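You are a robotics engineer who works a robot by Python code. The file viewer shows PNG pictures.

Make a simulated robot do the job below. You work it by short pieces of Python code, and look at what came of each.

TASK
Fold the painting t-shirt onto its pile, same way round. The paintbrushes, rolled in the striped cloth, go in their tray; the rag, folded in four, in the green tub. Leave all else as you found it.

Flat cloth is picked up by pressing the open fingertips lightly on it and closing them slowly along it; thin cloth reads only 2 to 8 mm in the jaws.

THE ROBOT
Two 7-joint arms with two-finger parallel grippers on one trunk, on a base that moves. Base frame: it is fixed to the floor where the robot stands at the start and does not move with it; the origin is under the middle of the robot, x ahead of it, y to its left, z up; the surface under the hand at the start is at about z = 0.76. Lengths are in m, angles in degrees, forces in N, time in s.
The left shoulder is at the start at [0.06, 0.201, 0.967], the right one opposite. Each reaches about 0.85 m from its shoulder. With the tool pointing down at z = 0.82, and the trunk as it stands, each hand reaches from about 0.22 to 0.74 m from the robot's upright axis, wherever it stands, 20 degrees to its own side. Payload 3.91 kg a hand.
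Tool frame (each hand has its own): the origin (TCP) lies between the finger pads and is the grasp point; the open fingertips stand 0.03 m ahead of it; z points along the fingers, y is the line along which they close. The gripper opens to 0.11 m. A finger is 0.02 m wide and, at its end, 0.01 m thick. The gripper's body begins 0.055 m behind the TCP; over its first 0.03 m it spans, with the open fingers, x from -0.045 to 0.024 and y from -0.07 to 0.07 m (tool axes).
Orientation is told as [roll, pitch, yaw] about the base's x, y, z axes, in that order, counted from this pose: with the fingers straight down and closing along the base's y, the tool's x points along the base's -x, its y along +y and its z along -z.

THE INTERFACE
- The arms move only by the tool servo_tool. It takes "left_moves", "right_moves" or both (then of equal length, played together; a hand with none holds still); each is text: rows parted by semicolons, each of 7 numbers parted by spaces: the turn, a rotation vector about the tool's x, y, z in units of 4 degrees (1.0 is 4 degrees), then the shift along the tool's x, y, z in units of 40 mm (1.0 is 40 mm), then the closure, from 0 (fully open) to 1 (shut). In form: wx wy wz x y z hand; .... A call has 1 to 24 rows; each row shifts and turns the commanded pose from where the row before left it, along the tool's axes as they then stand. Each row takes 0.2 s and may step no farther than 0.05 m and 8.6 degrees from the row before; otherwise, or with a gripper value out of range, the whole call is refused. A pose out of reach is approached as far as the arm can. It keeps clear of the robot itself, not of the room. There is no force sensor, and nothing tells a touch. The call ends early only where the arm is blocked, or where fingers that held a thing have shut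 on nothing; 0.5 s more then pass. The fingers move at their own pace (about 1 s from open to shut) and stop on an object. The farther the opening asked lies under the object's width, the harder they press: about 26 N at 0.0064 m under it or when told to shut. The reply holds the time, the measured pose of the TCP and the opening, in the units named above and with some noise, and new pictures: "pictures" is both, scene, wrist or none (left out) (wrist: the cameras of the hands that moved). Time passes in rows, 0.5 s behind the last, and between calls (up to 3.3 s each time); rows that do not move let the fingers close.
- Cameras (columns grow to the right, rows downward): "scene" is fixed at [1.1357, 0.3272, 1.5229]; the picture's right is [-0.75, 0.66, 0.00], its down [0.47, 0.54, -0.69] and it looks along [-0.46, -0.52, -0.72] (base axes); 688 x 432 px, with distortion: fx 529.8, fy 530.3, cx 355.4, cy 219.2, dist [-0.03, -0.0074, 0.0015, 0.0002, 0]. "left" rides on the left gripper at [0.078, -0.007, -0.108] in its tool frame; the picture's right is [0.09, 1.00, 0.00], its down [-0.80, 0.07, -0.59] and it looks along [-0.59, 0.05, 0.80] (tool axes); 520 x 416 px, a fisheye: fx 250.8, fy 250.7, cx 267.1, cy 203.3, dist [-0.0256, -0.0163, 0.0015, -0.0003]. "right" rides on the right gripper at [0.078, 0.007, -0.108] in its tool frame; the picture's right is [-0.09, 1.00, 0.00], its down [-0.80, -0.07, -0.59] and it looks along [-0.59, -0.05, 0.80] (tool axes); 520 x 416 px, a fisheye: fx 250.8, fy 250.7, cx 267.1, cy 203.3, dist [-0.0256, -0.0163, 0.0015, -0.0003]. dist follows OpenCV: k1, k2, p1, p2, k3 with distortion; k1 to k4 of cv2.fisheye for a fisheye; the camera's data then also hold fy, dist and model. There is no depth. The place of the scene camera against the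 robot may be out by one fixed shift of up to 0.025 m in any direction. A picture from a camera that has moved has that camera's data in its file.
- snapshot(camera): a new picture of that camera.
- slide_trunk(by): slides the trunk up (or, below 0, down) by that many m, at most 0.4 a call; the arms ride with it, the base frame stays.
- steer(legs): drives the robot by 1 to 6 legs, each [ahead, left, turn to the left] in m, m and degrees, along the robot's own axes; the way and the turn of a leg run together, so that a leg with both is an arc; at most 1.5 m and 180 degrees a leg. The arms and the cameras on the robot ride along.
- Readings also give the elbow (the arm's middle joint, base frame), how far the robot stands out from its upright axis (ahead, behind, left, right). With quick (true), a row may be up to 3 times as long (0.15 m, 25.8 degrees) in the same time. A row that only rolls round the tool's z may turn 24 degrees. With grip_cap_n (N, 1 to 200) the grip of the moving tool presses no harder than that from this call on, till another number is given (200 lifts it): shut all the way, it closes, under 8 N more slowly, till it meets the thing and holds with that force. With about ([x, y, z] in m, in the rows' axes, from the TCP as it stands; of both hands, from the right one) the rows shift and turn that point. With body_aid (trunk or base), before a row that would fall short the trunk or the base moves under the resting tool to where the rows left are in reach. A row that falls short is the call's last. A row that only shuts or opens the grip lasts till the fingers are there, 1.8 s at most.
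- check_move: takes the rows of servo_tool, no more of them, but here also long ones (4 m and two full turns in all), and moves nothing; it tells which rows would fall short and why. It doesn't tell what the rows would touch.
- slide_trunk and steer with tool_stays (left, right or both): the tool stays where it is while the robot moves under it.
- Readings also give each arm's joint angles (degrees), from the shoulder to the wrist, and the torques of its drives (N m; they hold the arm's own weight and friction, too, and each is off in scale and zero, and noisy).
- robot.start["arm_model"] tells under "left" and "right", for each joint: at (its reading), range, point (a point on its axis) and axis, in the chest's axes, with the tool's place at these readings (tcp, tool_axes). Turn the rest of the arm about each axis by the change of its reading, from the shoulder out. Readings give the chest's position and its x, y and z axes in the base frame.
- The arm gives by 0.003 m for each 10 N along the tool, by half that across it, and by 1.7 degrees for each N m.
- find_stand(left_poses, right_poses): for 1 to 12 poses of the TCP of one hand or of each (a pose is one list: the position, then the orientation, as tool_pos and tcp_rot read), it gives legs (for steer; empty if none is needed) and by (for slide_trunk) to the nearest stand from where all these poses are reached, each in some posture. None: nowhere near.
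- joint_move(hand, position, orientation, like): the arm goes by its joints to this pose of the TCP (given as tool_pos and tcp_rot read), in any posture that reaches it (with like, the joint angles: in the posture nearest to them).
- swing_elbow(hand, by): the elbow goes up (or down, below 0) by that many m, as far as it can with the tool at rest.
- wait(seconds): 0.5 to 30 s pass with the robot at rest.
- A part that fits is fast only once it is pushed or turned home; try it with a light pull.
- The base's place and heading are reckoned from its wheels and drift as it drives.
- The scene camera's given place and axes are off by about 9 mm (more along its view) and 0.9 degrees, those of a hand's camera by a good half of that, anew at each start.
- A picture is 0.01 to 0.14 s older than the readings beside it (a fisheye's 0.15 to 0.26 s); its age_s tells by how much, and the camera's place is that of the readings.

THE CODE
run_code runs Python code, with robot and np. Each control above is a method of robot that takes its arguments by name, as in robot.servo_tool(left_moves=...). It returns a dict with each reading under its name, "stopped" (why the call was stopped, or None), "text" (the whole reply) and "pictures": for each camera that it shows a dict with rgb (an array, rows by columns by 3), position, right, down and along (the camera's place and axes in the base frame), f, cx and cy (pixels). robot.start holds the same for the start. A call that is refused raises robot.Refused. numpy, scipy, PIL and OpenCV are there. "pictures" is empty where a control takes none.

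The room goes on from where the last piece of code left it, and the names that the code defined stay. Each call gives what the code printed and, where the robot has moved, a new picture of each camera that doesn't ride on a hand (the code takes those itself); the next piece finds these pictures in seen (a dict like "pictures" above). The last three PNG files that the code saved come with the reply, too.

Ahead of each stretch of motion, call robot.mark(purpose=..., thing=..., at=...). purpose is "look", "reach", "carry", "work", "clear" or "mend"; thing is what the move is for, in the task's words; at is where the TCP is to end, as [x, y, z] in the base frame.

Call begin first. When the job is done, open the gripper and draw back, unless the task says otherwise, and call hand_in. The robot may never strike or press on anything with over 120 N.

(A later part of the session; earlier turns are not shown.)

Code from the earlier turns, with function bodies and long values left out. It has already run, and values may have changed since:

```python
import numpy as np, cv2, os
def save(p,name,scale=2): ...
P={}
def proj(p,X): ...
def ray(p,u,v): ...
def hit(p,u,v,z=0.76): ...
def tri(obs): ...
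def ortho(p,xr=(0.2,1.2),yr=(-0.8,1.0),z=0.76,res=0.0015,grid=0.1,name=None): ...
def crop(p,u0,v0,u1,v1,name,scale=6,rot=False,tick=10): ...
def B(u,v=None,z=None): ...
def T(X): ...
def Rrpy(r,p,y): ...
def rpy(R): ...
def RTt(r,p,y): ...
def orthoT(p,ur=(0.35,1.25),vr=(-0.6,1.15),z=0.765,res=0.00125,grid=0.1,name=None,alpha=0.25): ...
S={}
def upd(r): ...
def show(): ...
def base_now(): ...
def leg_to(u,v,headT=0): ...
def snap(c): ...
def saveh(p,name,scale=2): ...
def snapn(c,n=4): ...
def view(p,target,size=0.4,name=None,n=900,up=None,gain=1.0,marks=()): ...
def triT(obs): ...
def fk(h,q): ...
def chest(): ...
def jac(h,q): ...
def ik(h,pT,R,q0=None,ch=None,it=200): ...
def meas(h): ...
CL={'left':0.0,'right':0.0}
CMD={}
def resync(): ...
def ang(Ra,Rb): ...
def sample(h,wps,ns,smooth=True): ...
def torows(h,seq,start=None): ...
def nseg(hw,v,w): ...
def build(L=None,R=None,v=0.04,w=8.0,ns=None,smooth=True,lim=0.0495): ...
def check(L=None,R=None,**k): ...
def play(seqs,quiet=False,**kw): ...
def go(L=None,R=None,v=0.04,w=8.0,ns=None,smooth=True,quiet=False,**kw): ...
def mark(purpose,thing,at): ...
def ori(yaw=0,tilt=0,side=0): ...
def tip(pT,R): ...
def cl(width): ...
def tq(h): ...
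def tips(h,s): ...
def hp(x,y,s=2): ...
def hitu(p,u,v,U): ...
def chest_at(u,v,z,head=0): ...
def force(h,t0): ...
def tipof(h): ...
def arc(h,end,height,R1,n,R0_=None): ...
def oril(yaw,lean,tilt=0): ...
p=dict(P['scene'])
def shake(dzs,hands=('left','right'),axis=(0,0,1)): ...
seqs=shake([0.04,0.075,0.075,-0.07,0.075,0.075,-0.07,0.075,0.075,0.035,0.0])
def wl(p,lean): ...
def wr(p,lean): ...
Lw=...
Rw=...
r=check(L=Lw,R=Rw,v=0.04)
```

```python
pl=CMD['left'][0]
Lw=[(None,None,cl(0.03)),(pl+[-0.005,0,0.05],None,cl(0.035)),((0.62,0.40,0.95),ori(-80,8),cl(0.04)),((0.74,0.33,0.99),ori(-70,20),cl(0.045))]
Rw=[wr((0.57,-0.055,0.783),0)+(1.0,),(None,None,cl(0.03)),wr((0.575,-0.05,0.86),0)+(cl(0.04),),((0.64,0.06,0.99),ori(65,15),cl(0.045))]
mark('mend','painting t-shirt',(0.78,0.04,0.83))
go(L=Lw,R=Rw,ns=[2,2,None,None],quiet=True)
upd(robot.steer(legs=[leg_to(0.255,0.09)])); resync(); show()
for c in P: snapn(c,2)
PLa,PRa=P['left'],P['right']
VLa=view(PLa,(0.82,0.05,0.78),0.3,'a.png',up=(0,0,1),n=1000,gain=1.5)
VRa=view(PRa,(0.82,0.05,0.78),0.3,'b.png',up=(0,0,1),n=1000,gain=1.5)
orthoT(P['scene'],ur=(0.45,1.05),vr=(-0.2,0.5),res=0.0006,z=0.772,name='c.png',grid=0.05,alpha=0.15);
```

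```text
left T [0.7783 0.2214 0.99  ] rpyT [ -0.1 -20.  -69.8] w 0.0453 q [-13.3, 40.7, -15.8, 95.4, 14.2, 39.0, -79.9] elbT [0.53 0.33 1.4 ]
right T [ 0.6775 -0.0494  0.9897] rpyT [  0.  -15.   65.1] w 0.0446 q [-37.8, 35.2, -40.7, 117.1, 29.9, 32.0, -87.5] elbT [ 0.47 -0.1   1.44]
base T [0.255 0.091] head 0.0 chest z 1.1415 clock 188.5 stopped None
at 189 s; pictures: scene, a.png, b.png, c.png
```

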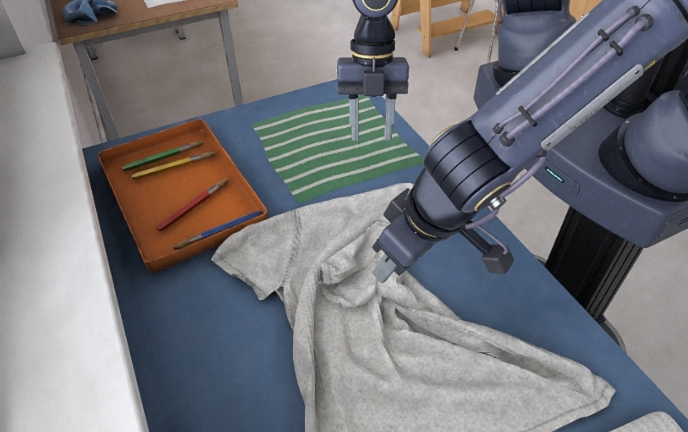

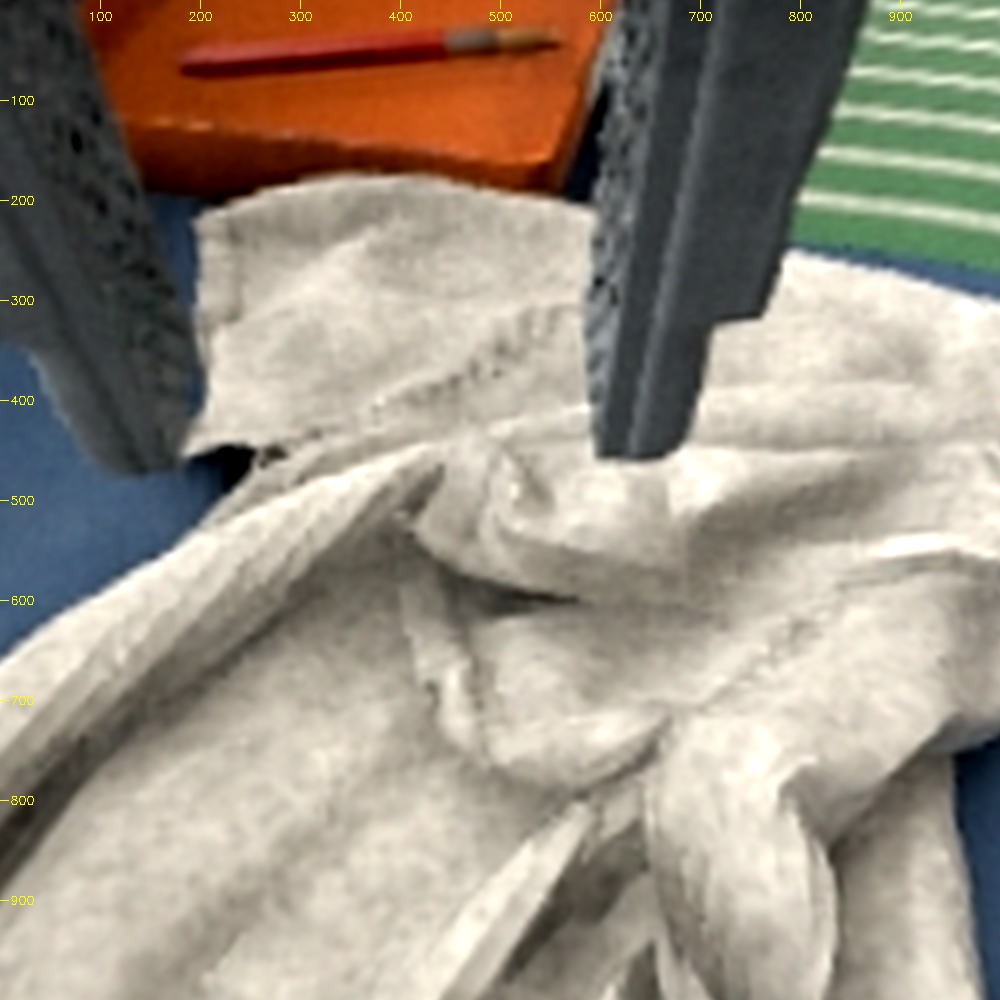

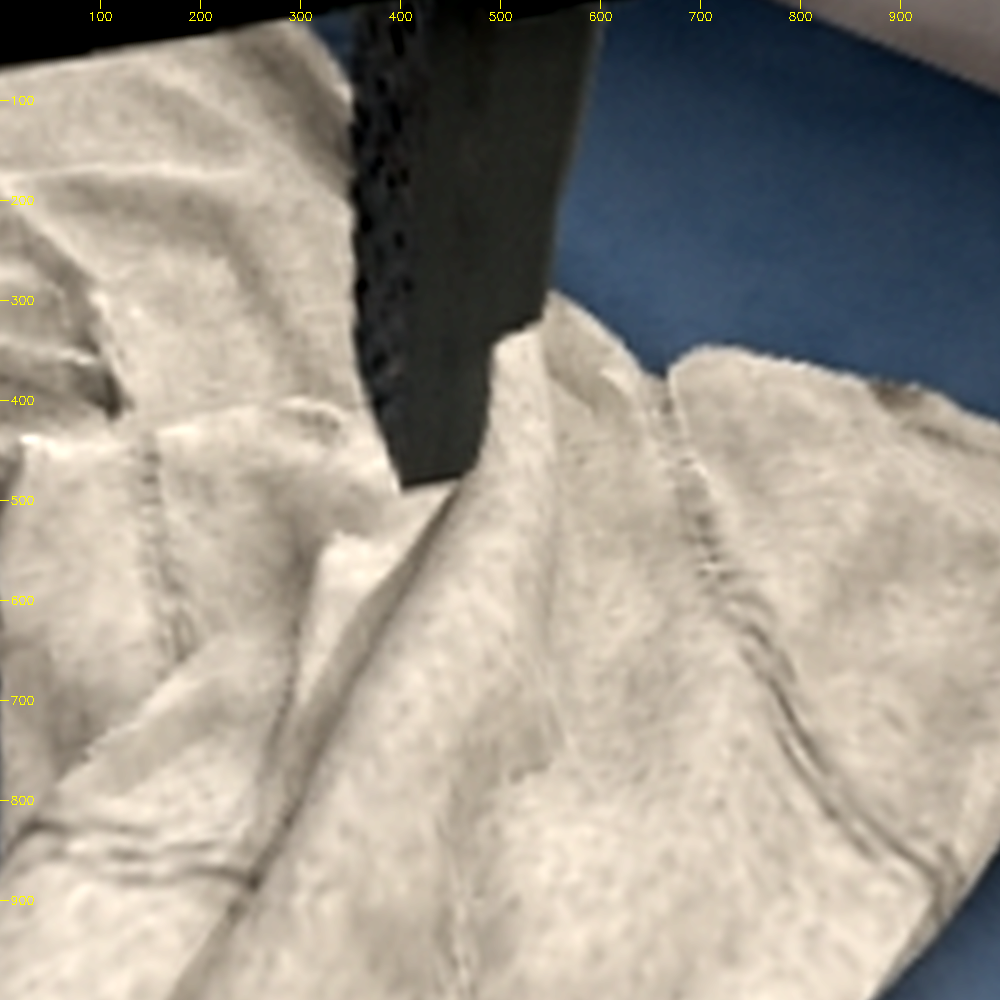

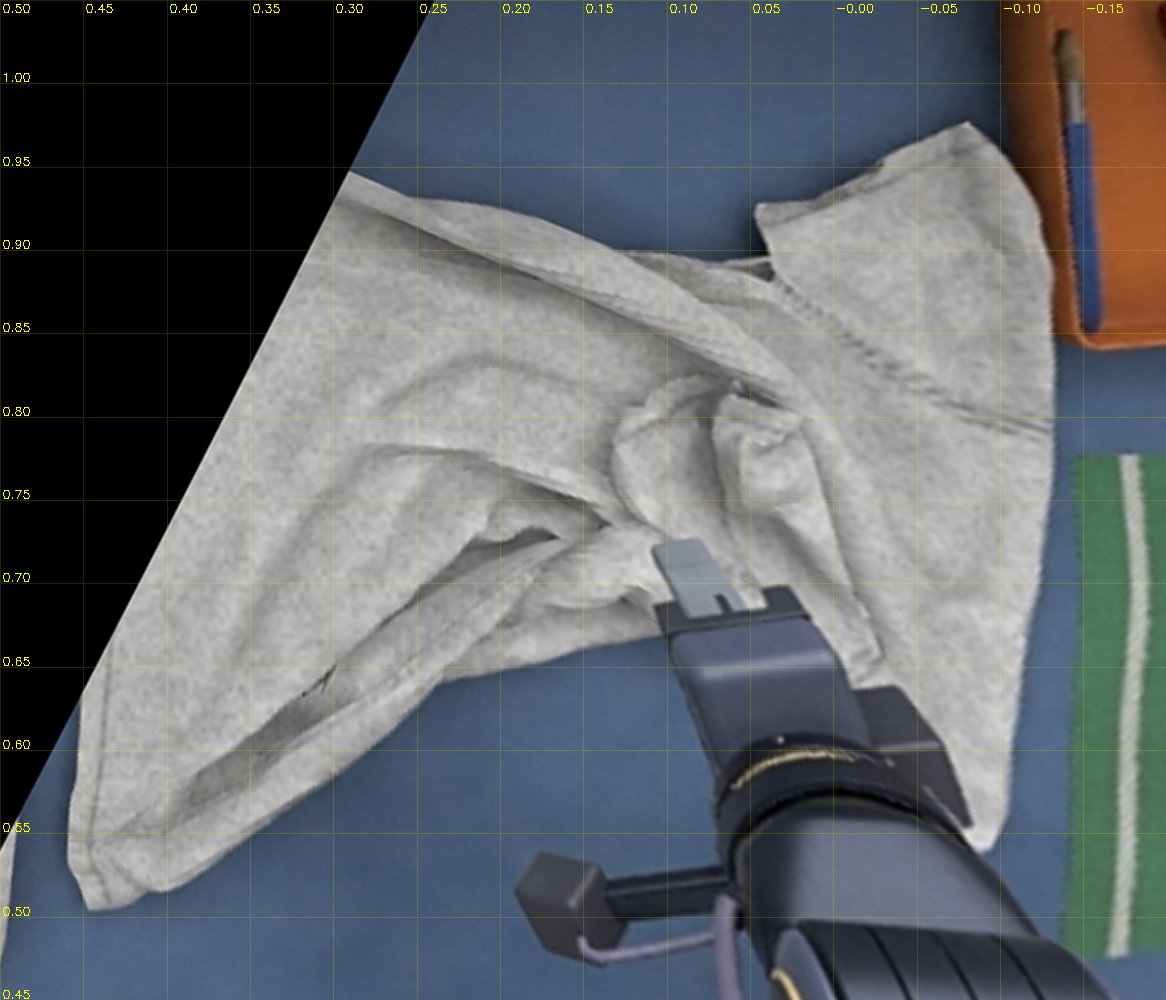

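```python
for n_,a,b in [('near armpit',(660,722),(148,432)),('far armpit',(268,460),(662,385)),('far underarm corner',(188,453),(705,348)),('near cuff low',(445,690),(300,405)),('bunch',(495,530),(335,538)),('ridge',(680,570),(300,680)),('shoulder seam',(940,545),(35,830)),('far tip',(203,210),(1000,420))]:
    print(n_,triT([(VLa,*a),(VRa,*b)]))
```

```text
near armpit (array([0.7543, 0.1296, 0.7999]), array([0.0007, 0.0007]))
far armpit (array([0.8963, 0.0508, 0.7761]), array([0.0004, 0.0004]))
far underarm corner (array([0.9229, 0.0536, 0.7741]), array([0.0003, 0.0003]))
near cuff low (array([0.8082, 0.1244, 0.7811]), array([0.0041, 0.0041]))
bunch (array([0.796 , 0.0745, 0.7832]), array([0.0201, 0.0201]))
ridge (array([0.7534, 0.0516, 0.7643]), array([0.011, 0.011]))
shoulder seam (array([0.6776, 0.0438, 0.7912]), array([0.0169, 0.0169]))
far tip (array([ 0.9553, -0.0414,  0.7916]), array([0.008, 0.008]))
at 189 s; pictures: none, as the robot has not moved
```

```python
RaL=ori(-8,12); RaR=ori(105,15)
Lw=[((0.765,0.17,0.95),ori(-35,15)),(tip((0.768,0.133,0.85),RaL),RaL,cl(0.04))]
Rw=[((0.83,-0.03,0.94),ori(90,15)),(tip((0.922,0.015,0.82),RaR),RaR,cl(0.042))]
r=check(L=Lw,R=Rw,w=8)
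if 'every row' in r['text']:
    mark('mend','painting t-shirt',(0.778,0.132,0.815))
    go(L=Lw,R=Rw,w=8,v=0.035)
    for c in ('left','right'): snapn(c,2)
    VL=view(P['left'],(0.785,0.115,0.79),0.16,'a.png',up=(0,0,1),n=900,gain=1.5,marks=[(0.7543,0.1296,0.7999),(0.8082,0.1244,0.781)])
    VLa=view(PLa,(0.785,0.115,0.79),0.16,'c.png',up=(0,0,1),n=900,gain=1.5,marks=[(0.7543,0.1296,0.7999),(0.8082,0.1244,0.781)])
    orthoT(P['right'],ur=(0.82,1.02),vr=(-0.08,0.14),res=0.0003,z=0.768,name='b.png',grid=0.02,alpha=0.15)
```

```text
rows [5, 4] | every row is in reach
rows 9 err mm/deg {'left': (array([-0.6,  0.6,  0.2]), np.float64(0.1)), 'right': (array([ 0.2, -0.1, -0.4]), np.float64(0.1))}
left T [0.7612 0.1344 0.8795] rpyT [  0.1 -12.1  -8. ] w 0.0394 q [-43.0, 66.4, -36.7, 97.2, 32.5, 21.5, -13.3] elbT [0.54 0.14 1.34]
right T [0.9242 0.0074 0.8486] rpyT [  0.  -14.9 105. ] w 0.0418 q [-8.9, 87.6, -24.5, 28.9, 20.7, 69.6, -105.7] elbT [ 0.65 -0.07  1.17]
base T [0.255 0.091] head 0.0 chest z 1.1417 clock 191.0 stopped None
at 191 s; pictures: scene, a.png, c.png, b.png
```

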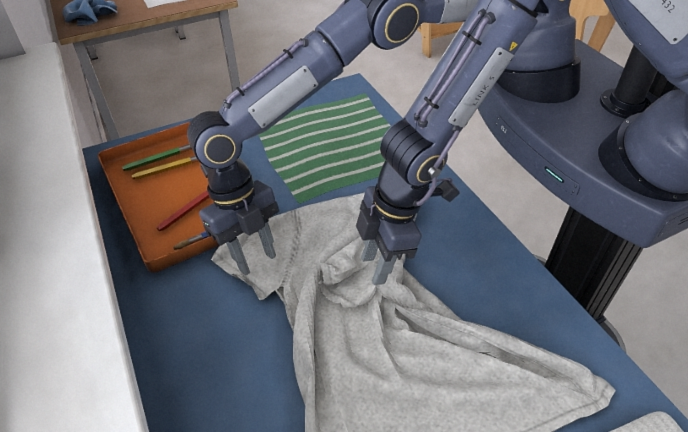

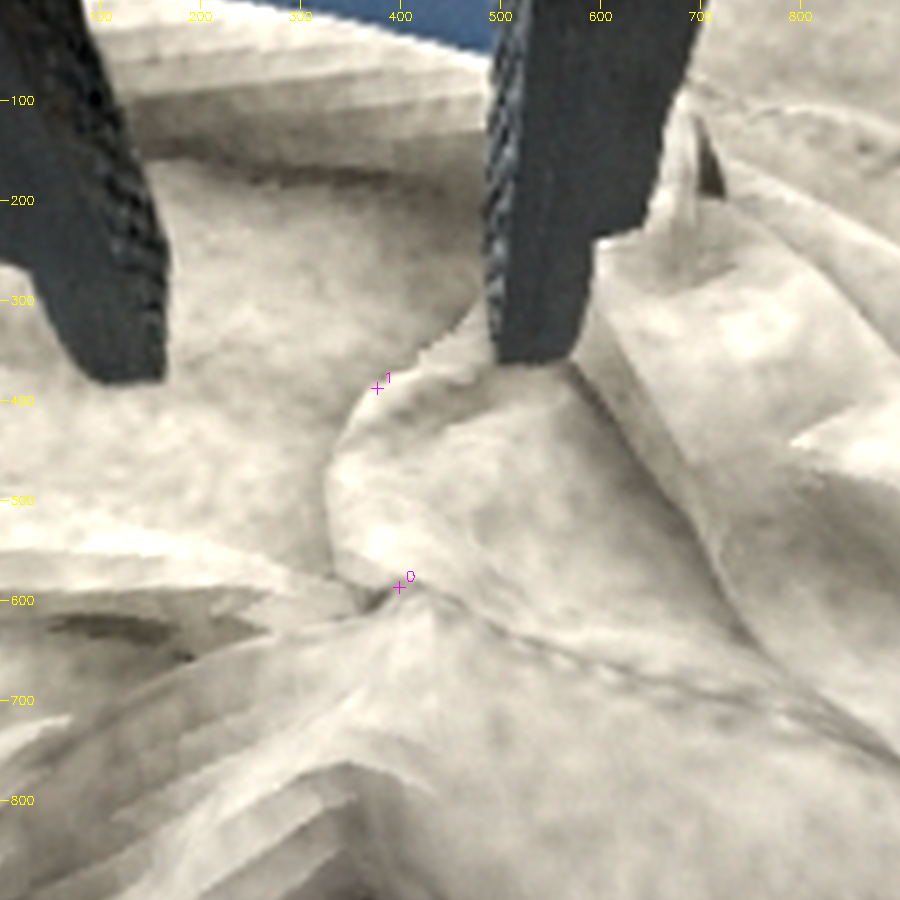

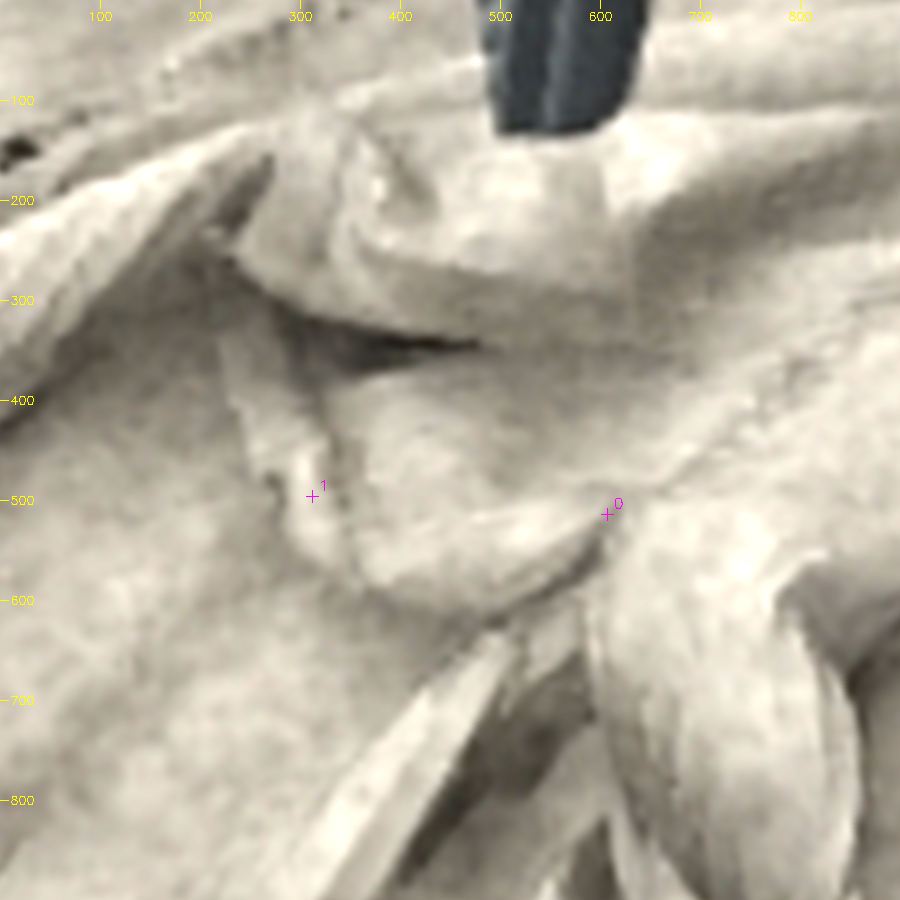

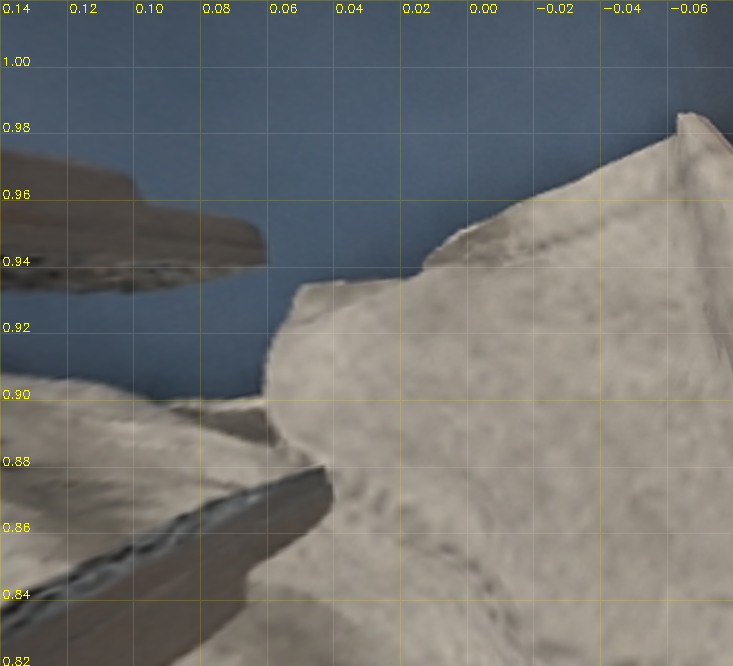

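```python
RaR=ori(100,15)
gL=np.array([0.772,0.128,0.781]); gR=np.array([0.923,0.028,0.7628])
Lw=[(tip(gL+[-0.003,0,0.025],RaL),RaL,cl(0.034)),(tip(gL,RaL),RaL)]
Rw=[(tip(gR+[0,-0.003,0.02],RaR),RaR,cl(0.042)),(tip(gR,RaR),RaR)]
r=check(L=Lw,R=Rw,ns=[2,2])
if 'every row' in r['text']:
    go(L=Lw,R=Rw,ns=[2,2])
    def close(hands,ws=(0.022,0.012)):
        kw={('L' if h=='left' else 'R'):[(None,None,max(CL[h],cl(w_))) for w_ in ws]+[(None,None,1.0)] for h in hands}
        try: go(**kw,ns=[1]*(len(ws)+1),quiet=True)
        except RuntimeError:
            go(**{k:[(None,None,1.0)] for k in kw},ns=[1],quiet=True)
        print('widths',S['left_width'],S['right_width'])
    close(('left','right'))
    saveh(snap('left'),'left.png'); saveh(snap('right'),'right.png')
```

```text
rows [2, 2] | every row is in reach
rows 4 err mm/deg {'left': (array([-0.7, -0.1,  0.3]), np.float64(0.1)), 'right': (array([0.7, 0.1, 3. ]), np.float64(0.3))}
left T [0.7651 0.1287 0.8106] rpyT [  0.1 -12.   -8. ] w 0.0342 q [-37.3, 75.6, -31.9, 92.0, 35.5, 15.5, -15.4] elbT [0.58 0.13 1.29]
right T [0.925  0.0204 0.7948] rpyT [  0.3 -15.  100. ] w 0.0421 q [-6.7, 96.1, -24.3, 20.7, 20.9, 67.8, -99.7] elbT [ 0.65 -0.06  1.12]
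base T [0.255 0.091] head 0.0 chest z 1.1421 clock 192.2 stopped None
widths 0.003 0.0045
at 199 s; pictures: scene, left.png, right.png
```

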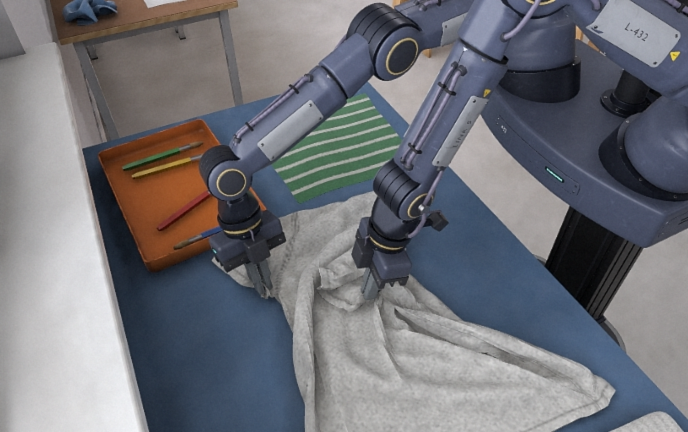

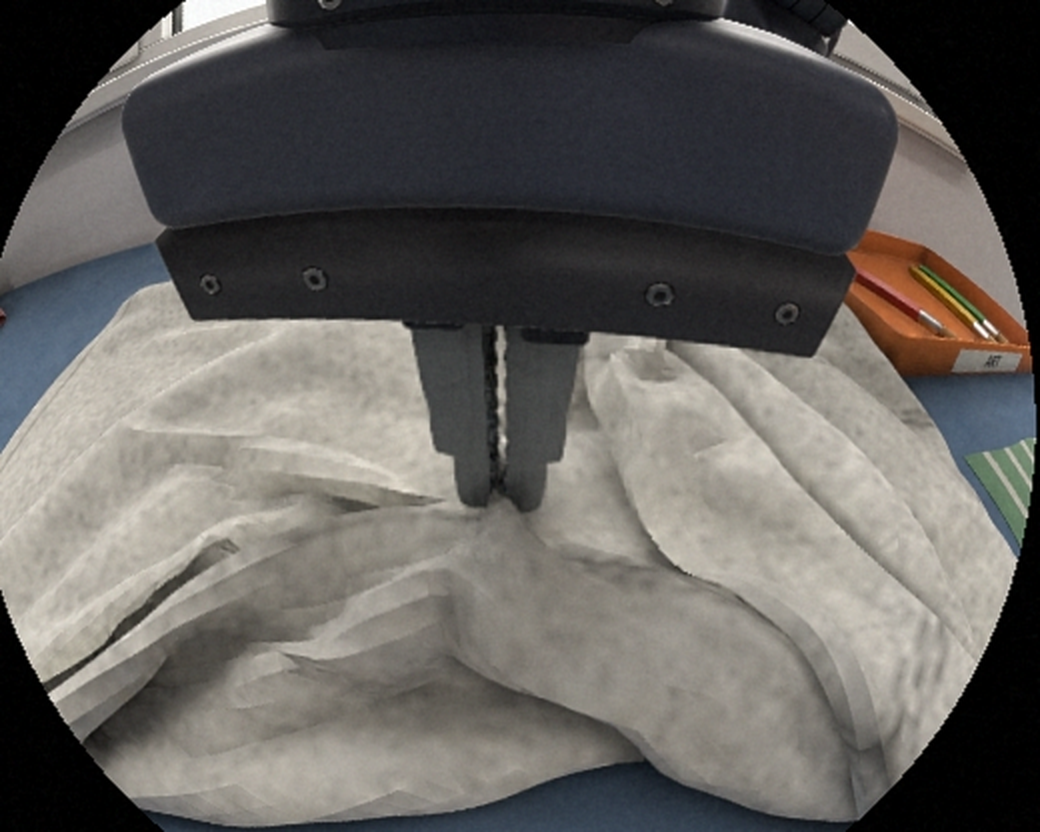

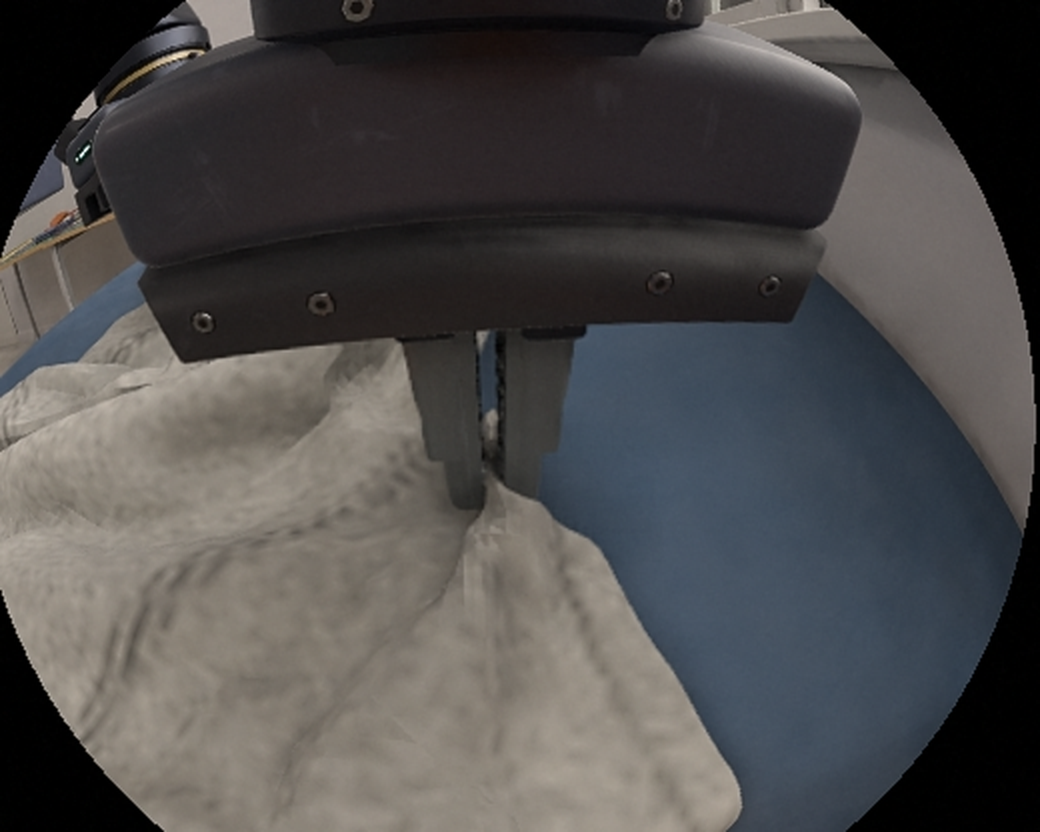

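```python
Lw=[(tip((0.755,0.128,0.815),RaL),RaL),(tip((0.67,0.125,0.84),ori(-15,8)),ori(-15,8))]
Rw=[(tip((0.925,0.032,0.778),oril(100,6,15)),oril(100,6,15)),(tip((0.94,0.07,0.785),oril(100,15,15)),oril(100,15,15))]
mark('mend','painting t-shirt',Lw[-1][0])
go(L=[Lw[0]],R=[Rw[0]],ns=[2],quiet=True); tl0,tr0=tq('left'),tq('right')
go(L=[Lw[1]],R=[Rw[1]],ns=[5])
print(force('left',tl0),force('right',tr0))
save(snap('scene'),'scene.png'); saveh(snap('left'),'left.png')
```

```text
rows 5 err mm/deg {'left': (array([-0.3,  0.3,  0.5]), np.float64(0.1)), 'right': (array([-0.1,  0.9,  0.1]), np.float64(0.2))}
left T [0.6656 0.1263 0.8702] rpyT [  0.1  -7.9 -15. ] w 0.003 q [-46.4, 62.1, -30.5, 112.5, 32.2, 13.5, -17.6] elbT [0.52 0.14 1.36]
right T [0.9337 0.0633 0.8134] rpyT [-14.9 -12.  103.4] w 0.0043 q [-16.2, 86.8, -24.8, 44.7, 25.8, 41.1, -105.4] elbT [ 0.64 -0.03  1.19]
base T [0.255 0.091] head 0.0 chest z 1.1418 clock 202.2 stopped None
[-1.   0.5  7.9] [-2.8 -0.9  2.3]
at 202 s; pictures: scene, scene.png, left.png
```

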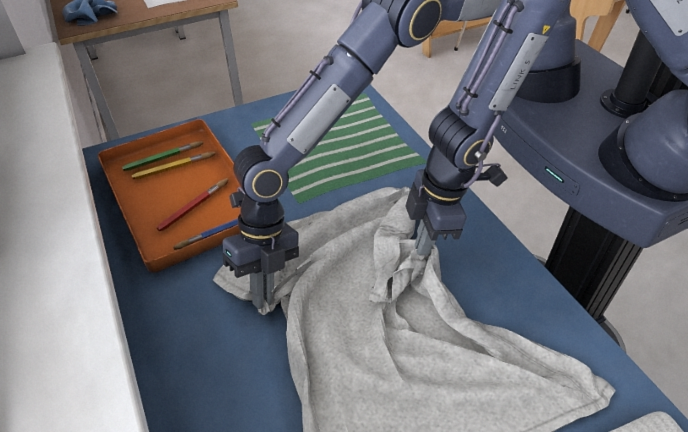

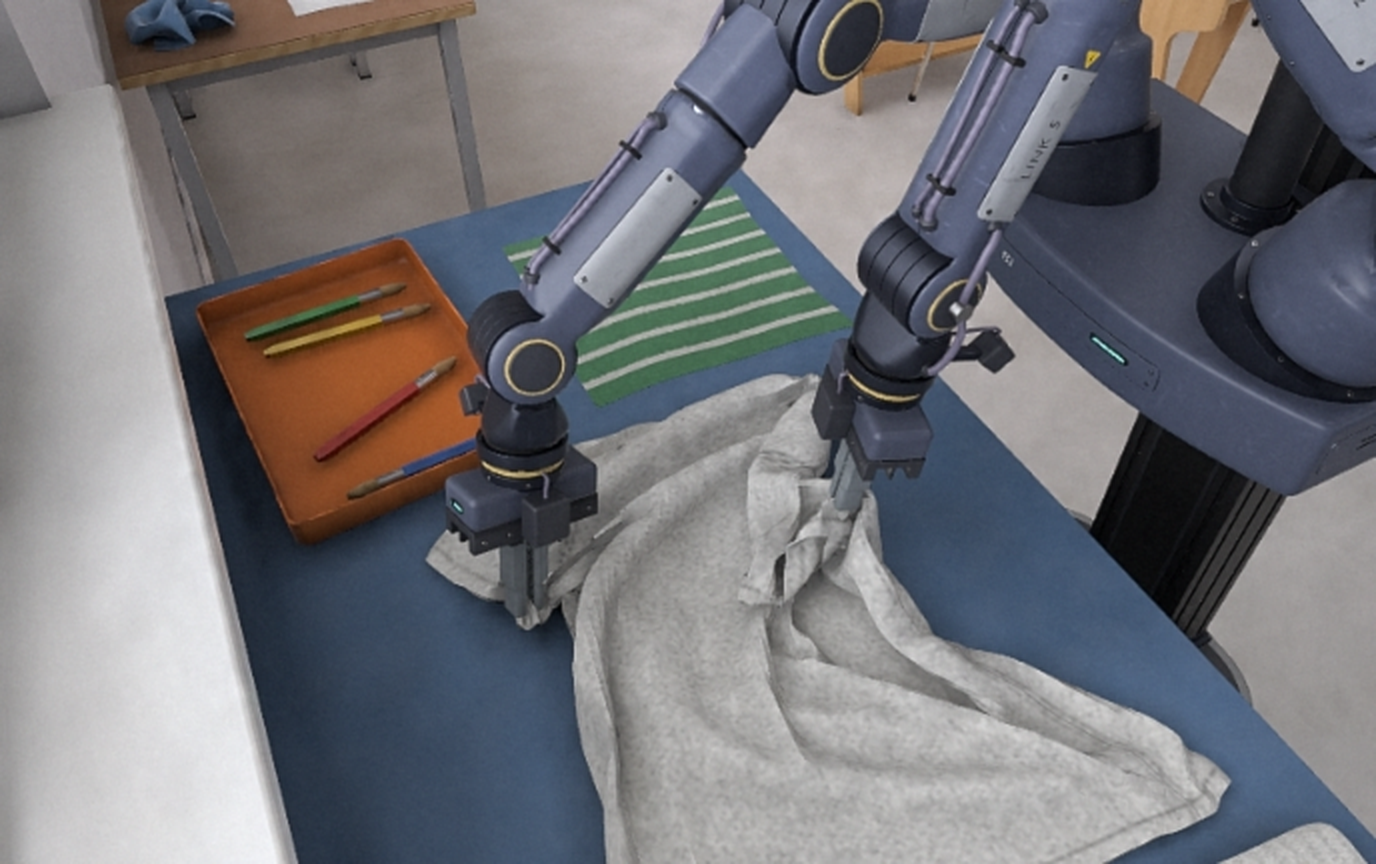

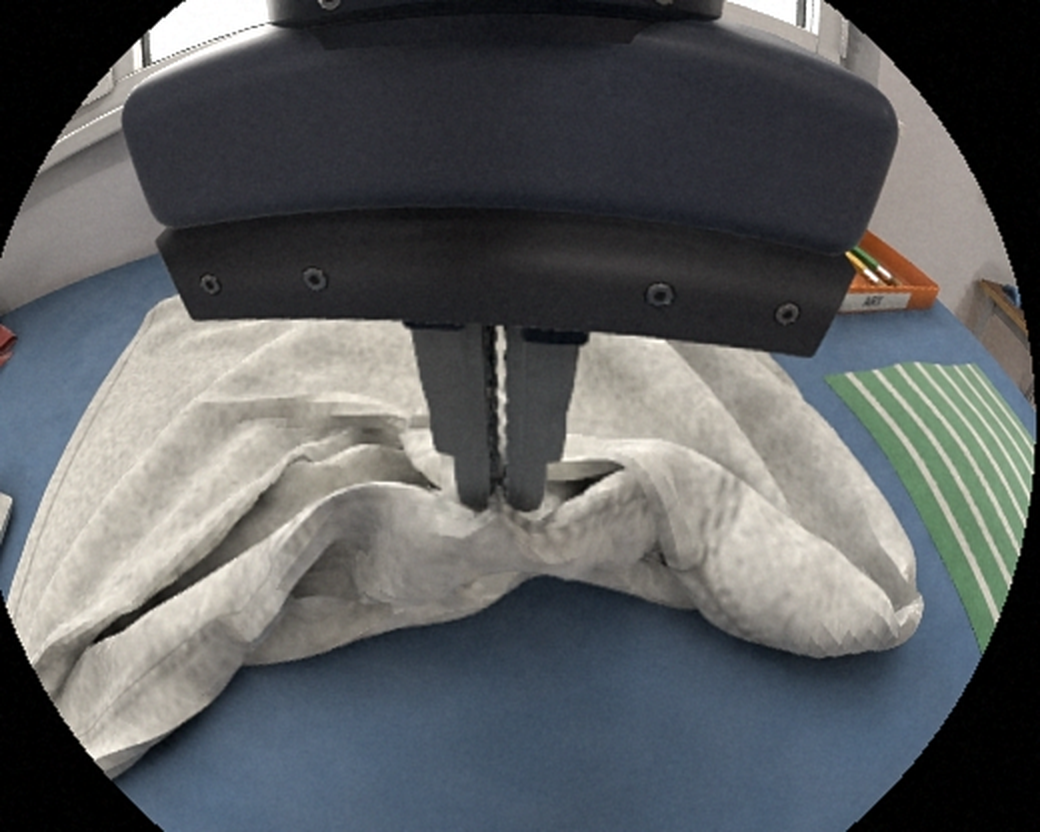

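```python
Ra=oril(-25,-22,0); Rb=oril(100,32,12)
Lw=[(tip((0.59,0.125,0.84),oril(-20,-8)),oril(-20,-8)),(tip((0.515,0.125,0.785),Ra),Ra)]
Rw=[(tip((0.97,0.11,0.795),oril(100,25,14)),oril(100,25,14)),(tip((0.995,0.135,0.782),Rb),Rb)]
r=check(L=Lw,R=Rw,ns=[4,5])
if 'every row' in r['text']:
    mark('mend','painting t-shirt',Lw[-1][0])
    go(L=Lw,R=Rw,ns=[4,5])
    snapn('scene',2); orthoT(P['scene'],ur=(0.40,1.15),vr=(-0.25,0.65),res=0.0007,z=0.772,name='a.png',grid=0.05,alpha=0.15); saveh(snap('left'),'left.png'); saveh(snap('right'),'right.png')
```

```text
rows [4, 5] | every row is in reach
rows 9 err mm/deg {'left': (array([-0.7,  0.3, -0. ]), np.float64(0.3)), 'right': (array([0.2, 0.6, 0. ]), np.float64(0.3))}
left T [0.5255 0.1253 0.8128] rpyT [ -9.7  19.8 -27. ] w 0.003 q [-41.1, 71.8, -21.7, 113.9, 30.9, 29.4, -24.2] elbT [0.56 0.13 1.31]
right T [0.9806 0.1295 0.8075] rpyT [-31.6  -5.2 104.9] w 0.0043 q [-22.7, 95.6, -30.1, 36.7, 24.3, 24.9, -96.7] elbT [0.63 0.02 1.16]
base T [0.255 0.091] head 0.0 chest z 1.1417 clock 204.8 stopped None
at 205 s; pictures: scene, a.png, left.png, right.png
```

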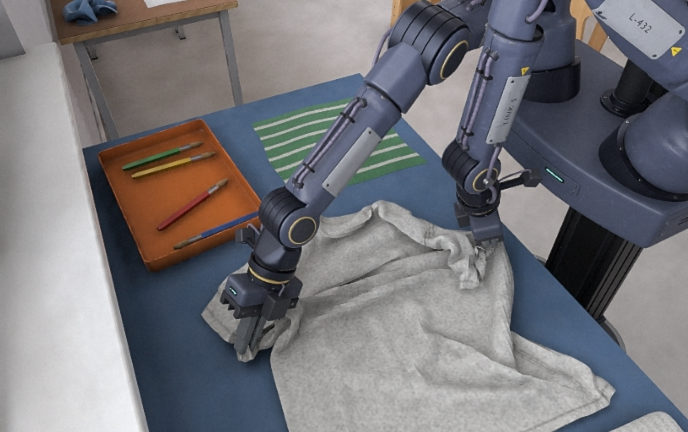

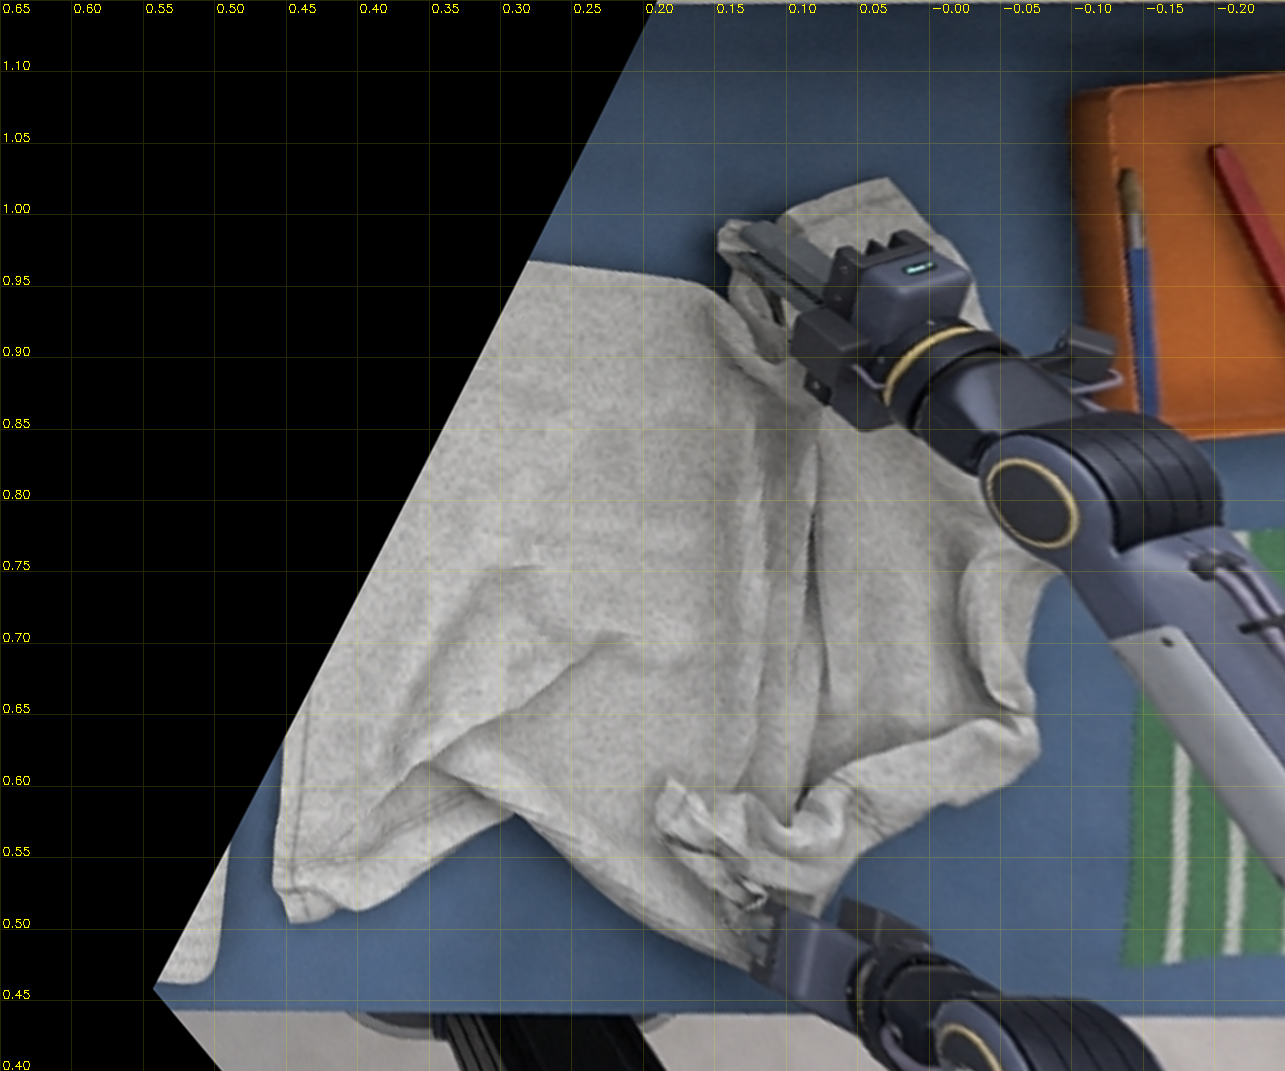

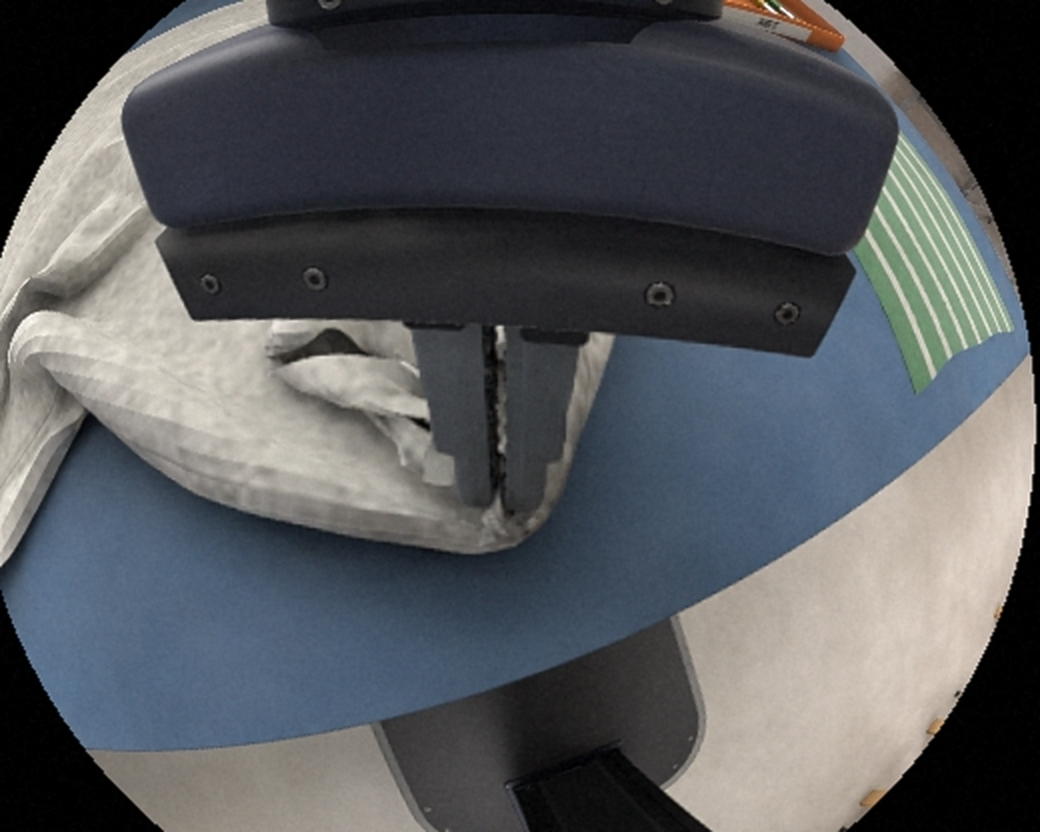

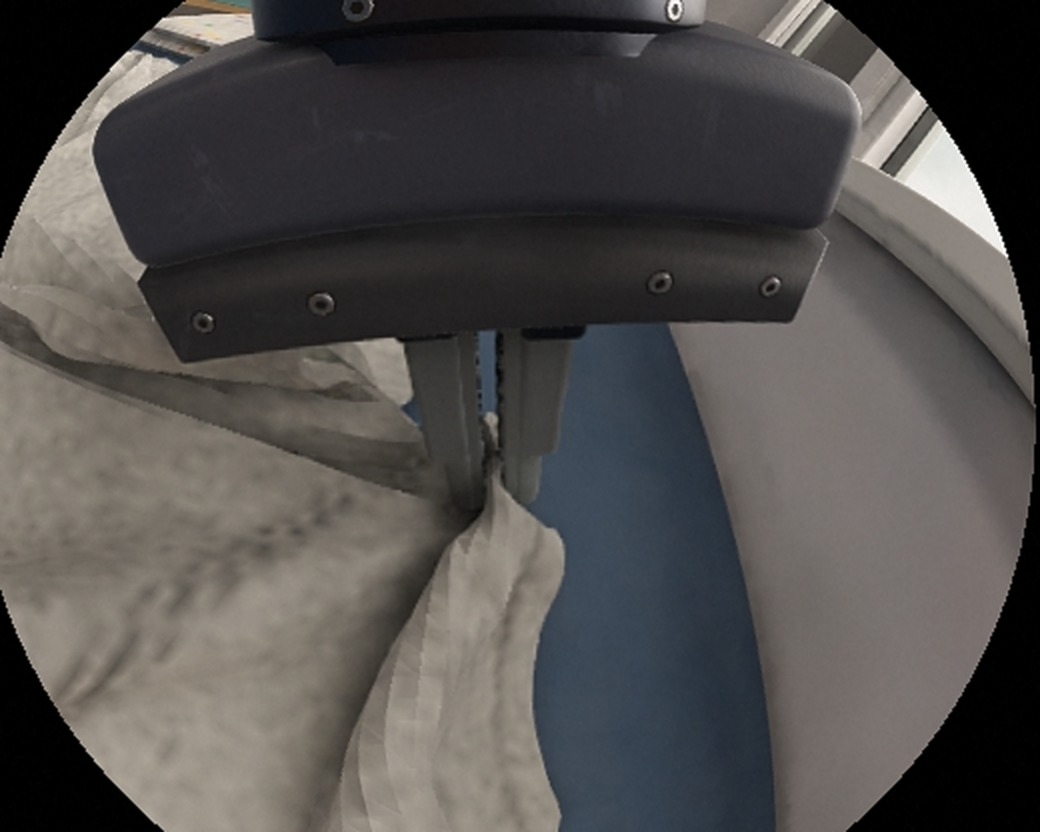

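```python
pl,Rl_=CMD['left']; pr,Rr_=CMD['right']
Lw=[(None,None,cl(0.028)),(pl-0.055*T(Rl_[:,2]),None,cl(0.03)),((0.66,0.22,0.96),ori(-50,0),cl(0.04)),((0.80,0.30,0.97),ori(-85,0),cl(0.045))]
Rw=[(None,None,cl(0.028)),(pr-0.04*T(Rr_[:,2])+[0,0,0.02],None,cl(0.03)),((0.92,0.03,0.92),oril(100,15,5),cl(0.04)),((0.89,-0.04,0.93),oril(100,5,5),cl(0.042))]
r=check(L=Lw,R=Rw,ns=[2,2,None,None])
if 'every row' in r['text']:
    mark('mend','painting t-shirt',(0.96,0.42,0.80))
    go(L=Lw,R=Rw,ns=[2,2,None,None],quiet=True)
    upd(robot.steer(legs=[leg_to(0.36,0.19)])); resync(); show()
    for c in P: snapn(c,2)
    orthoT(P['left'],ur=(0.80,1.1),vr=(0.25,0.55),res=0.0004,z=0.768,name='a.png',grid=0.02,alpha=0.15)
    orthoT(P['right'],ur=(0.85,1.12),vr=(-0.1,0.22),res=0.0004,z=0.768,name='b.png',grid=0.02,alpha=0.15)
```

```text
rows [2, 2, 5, 5] | every row is in reach
left T [0.9069 0.3982 0.9695] rpyT [ -0.2   0.  -85.3] w 0.0442 q [-16.4, 48.3, -25.5, 84.1, -1.7, 50.1, -85.3] elbT [0.66 0.4  1.38]
right T [0.9956 0.058  0.9299] rpyT [ -4.8  -4.1 100.1] w 0.0403 q [-20.9, 67.5, -33.5, 61.4, 18.8, 54.0, -104.5] elbT [0.71 0.05 1.3 ]
base T [0.359 0.187] head -0.2 chest z 1.1409 clock 210.8 stopped None
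at 211 s; pictures: scene, a.png, b.png
```

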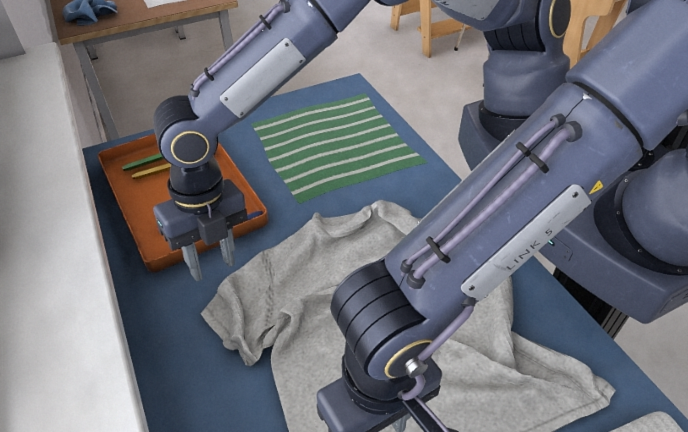

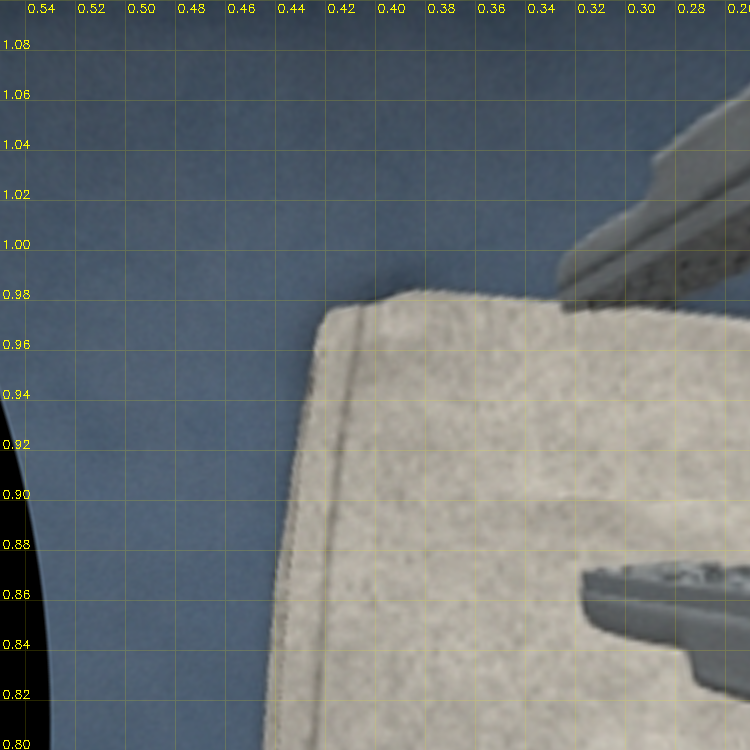

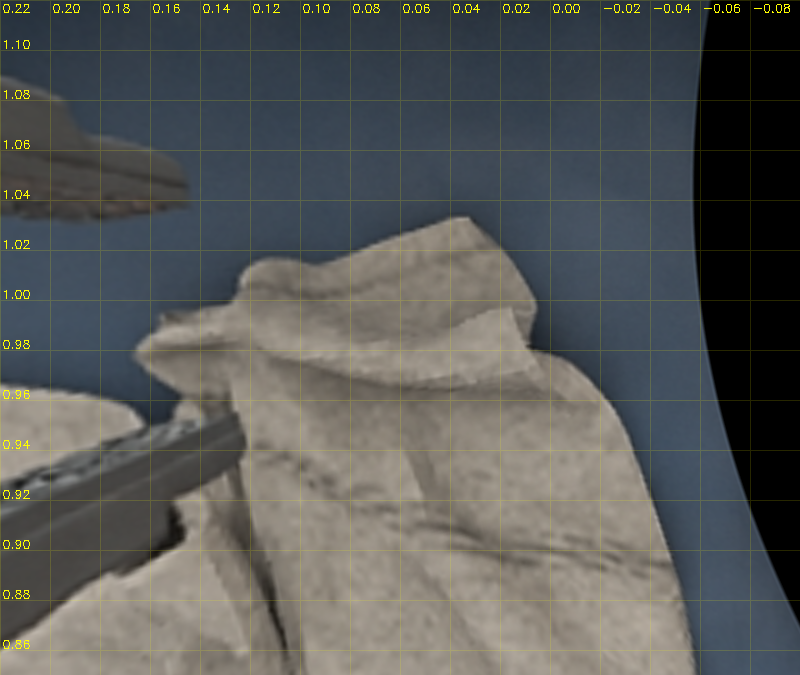

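```python
RaL=ori(-90,0); RaR=ori(105,0)
gL=np.array([0.9655,0.396,0.7598]); gR=np.array([1.012,0.056,0.7598])
Lw=[(tip(gL+[-0.01,0,0.06],RaL),RaL,cl(0.045)),(tip(gL+[0,0,0.012],RaL),RaL),(tip(gL,RaL),RaL)]
Rw=[(tip(gR+[-0.003,0,0.055],RaR),RaR,cl(0.042)),(tip(gR+[0,0,0.012],RaR),RaR),(tip(gR,RaR),RaR)]
r=check(L=Lw,R=Rw,ns=[4,2,2])
if 'every row' in r['text']:
    go(L=Lw,R=Rw,ns=[4,2,2])
    def close(hands,ws=(0.03,0.016)):
        kw={('L' if h=='left' else 'R'):[(CMD[h][0]+[0,0,1e-4*(i+1)],None,max(CL[h],cl(w_))) for i,w_ in enumerate(ws)]+[(None,None,1.0)] for h in hands}
        try: go(**kw,ns=[2]*len(ws)+[1],quiet=True)
        except RuntimeError:
            go(**{k:[(None,None,1.0)] for k in kw},ns=[1],quiet=True)
        print('widths',S['left_width'],S['right_width'])
    close(('left','right'))
    saveh(snap('left'),'left.png'); saveh(snap('right'),'right.png')
```

```text
rows [4, 2, 2] | every row is in reach
rows 8 err mm/deg {'left': (array([ 0.3, -0.2,  2.5]), np.float64(0.3)), 'right': (array([ 0.5, -0.4,  4.1]), np.float64(0.1))}
left T [0.9658 0.3958 0.7923] rpyT [  0.    0.2 -89.8] w 0.0442 q [-4.1, 76.2, -20.6, 61.1, -0.4, 43.2, -90.3] elbT [0.75 0.39 1.23]
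right T [1.0125 0.0556 0.7939] rpyT [ 1.00e-01 -0.00e+00  1.05e+02] w 0.0402 q [-12.2, 88.6, -31.8, 40.3, 14.6, 56.1, -103.5] elbT [0.75 0.05 1.17]
base T [0.359 0.187] head -0.2 chest z 1.1419 clock 212.7 stopped None
widths 0.0061 0.0066
at 221 s; pictures: scene, left.png, right.png
```

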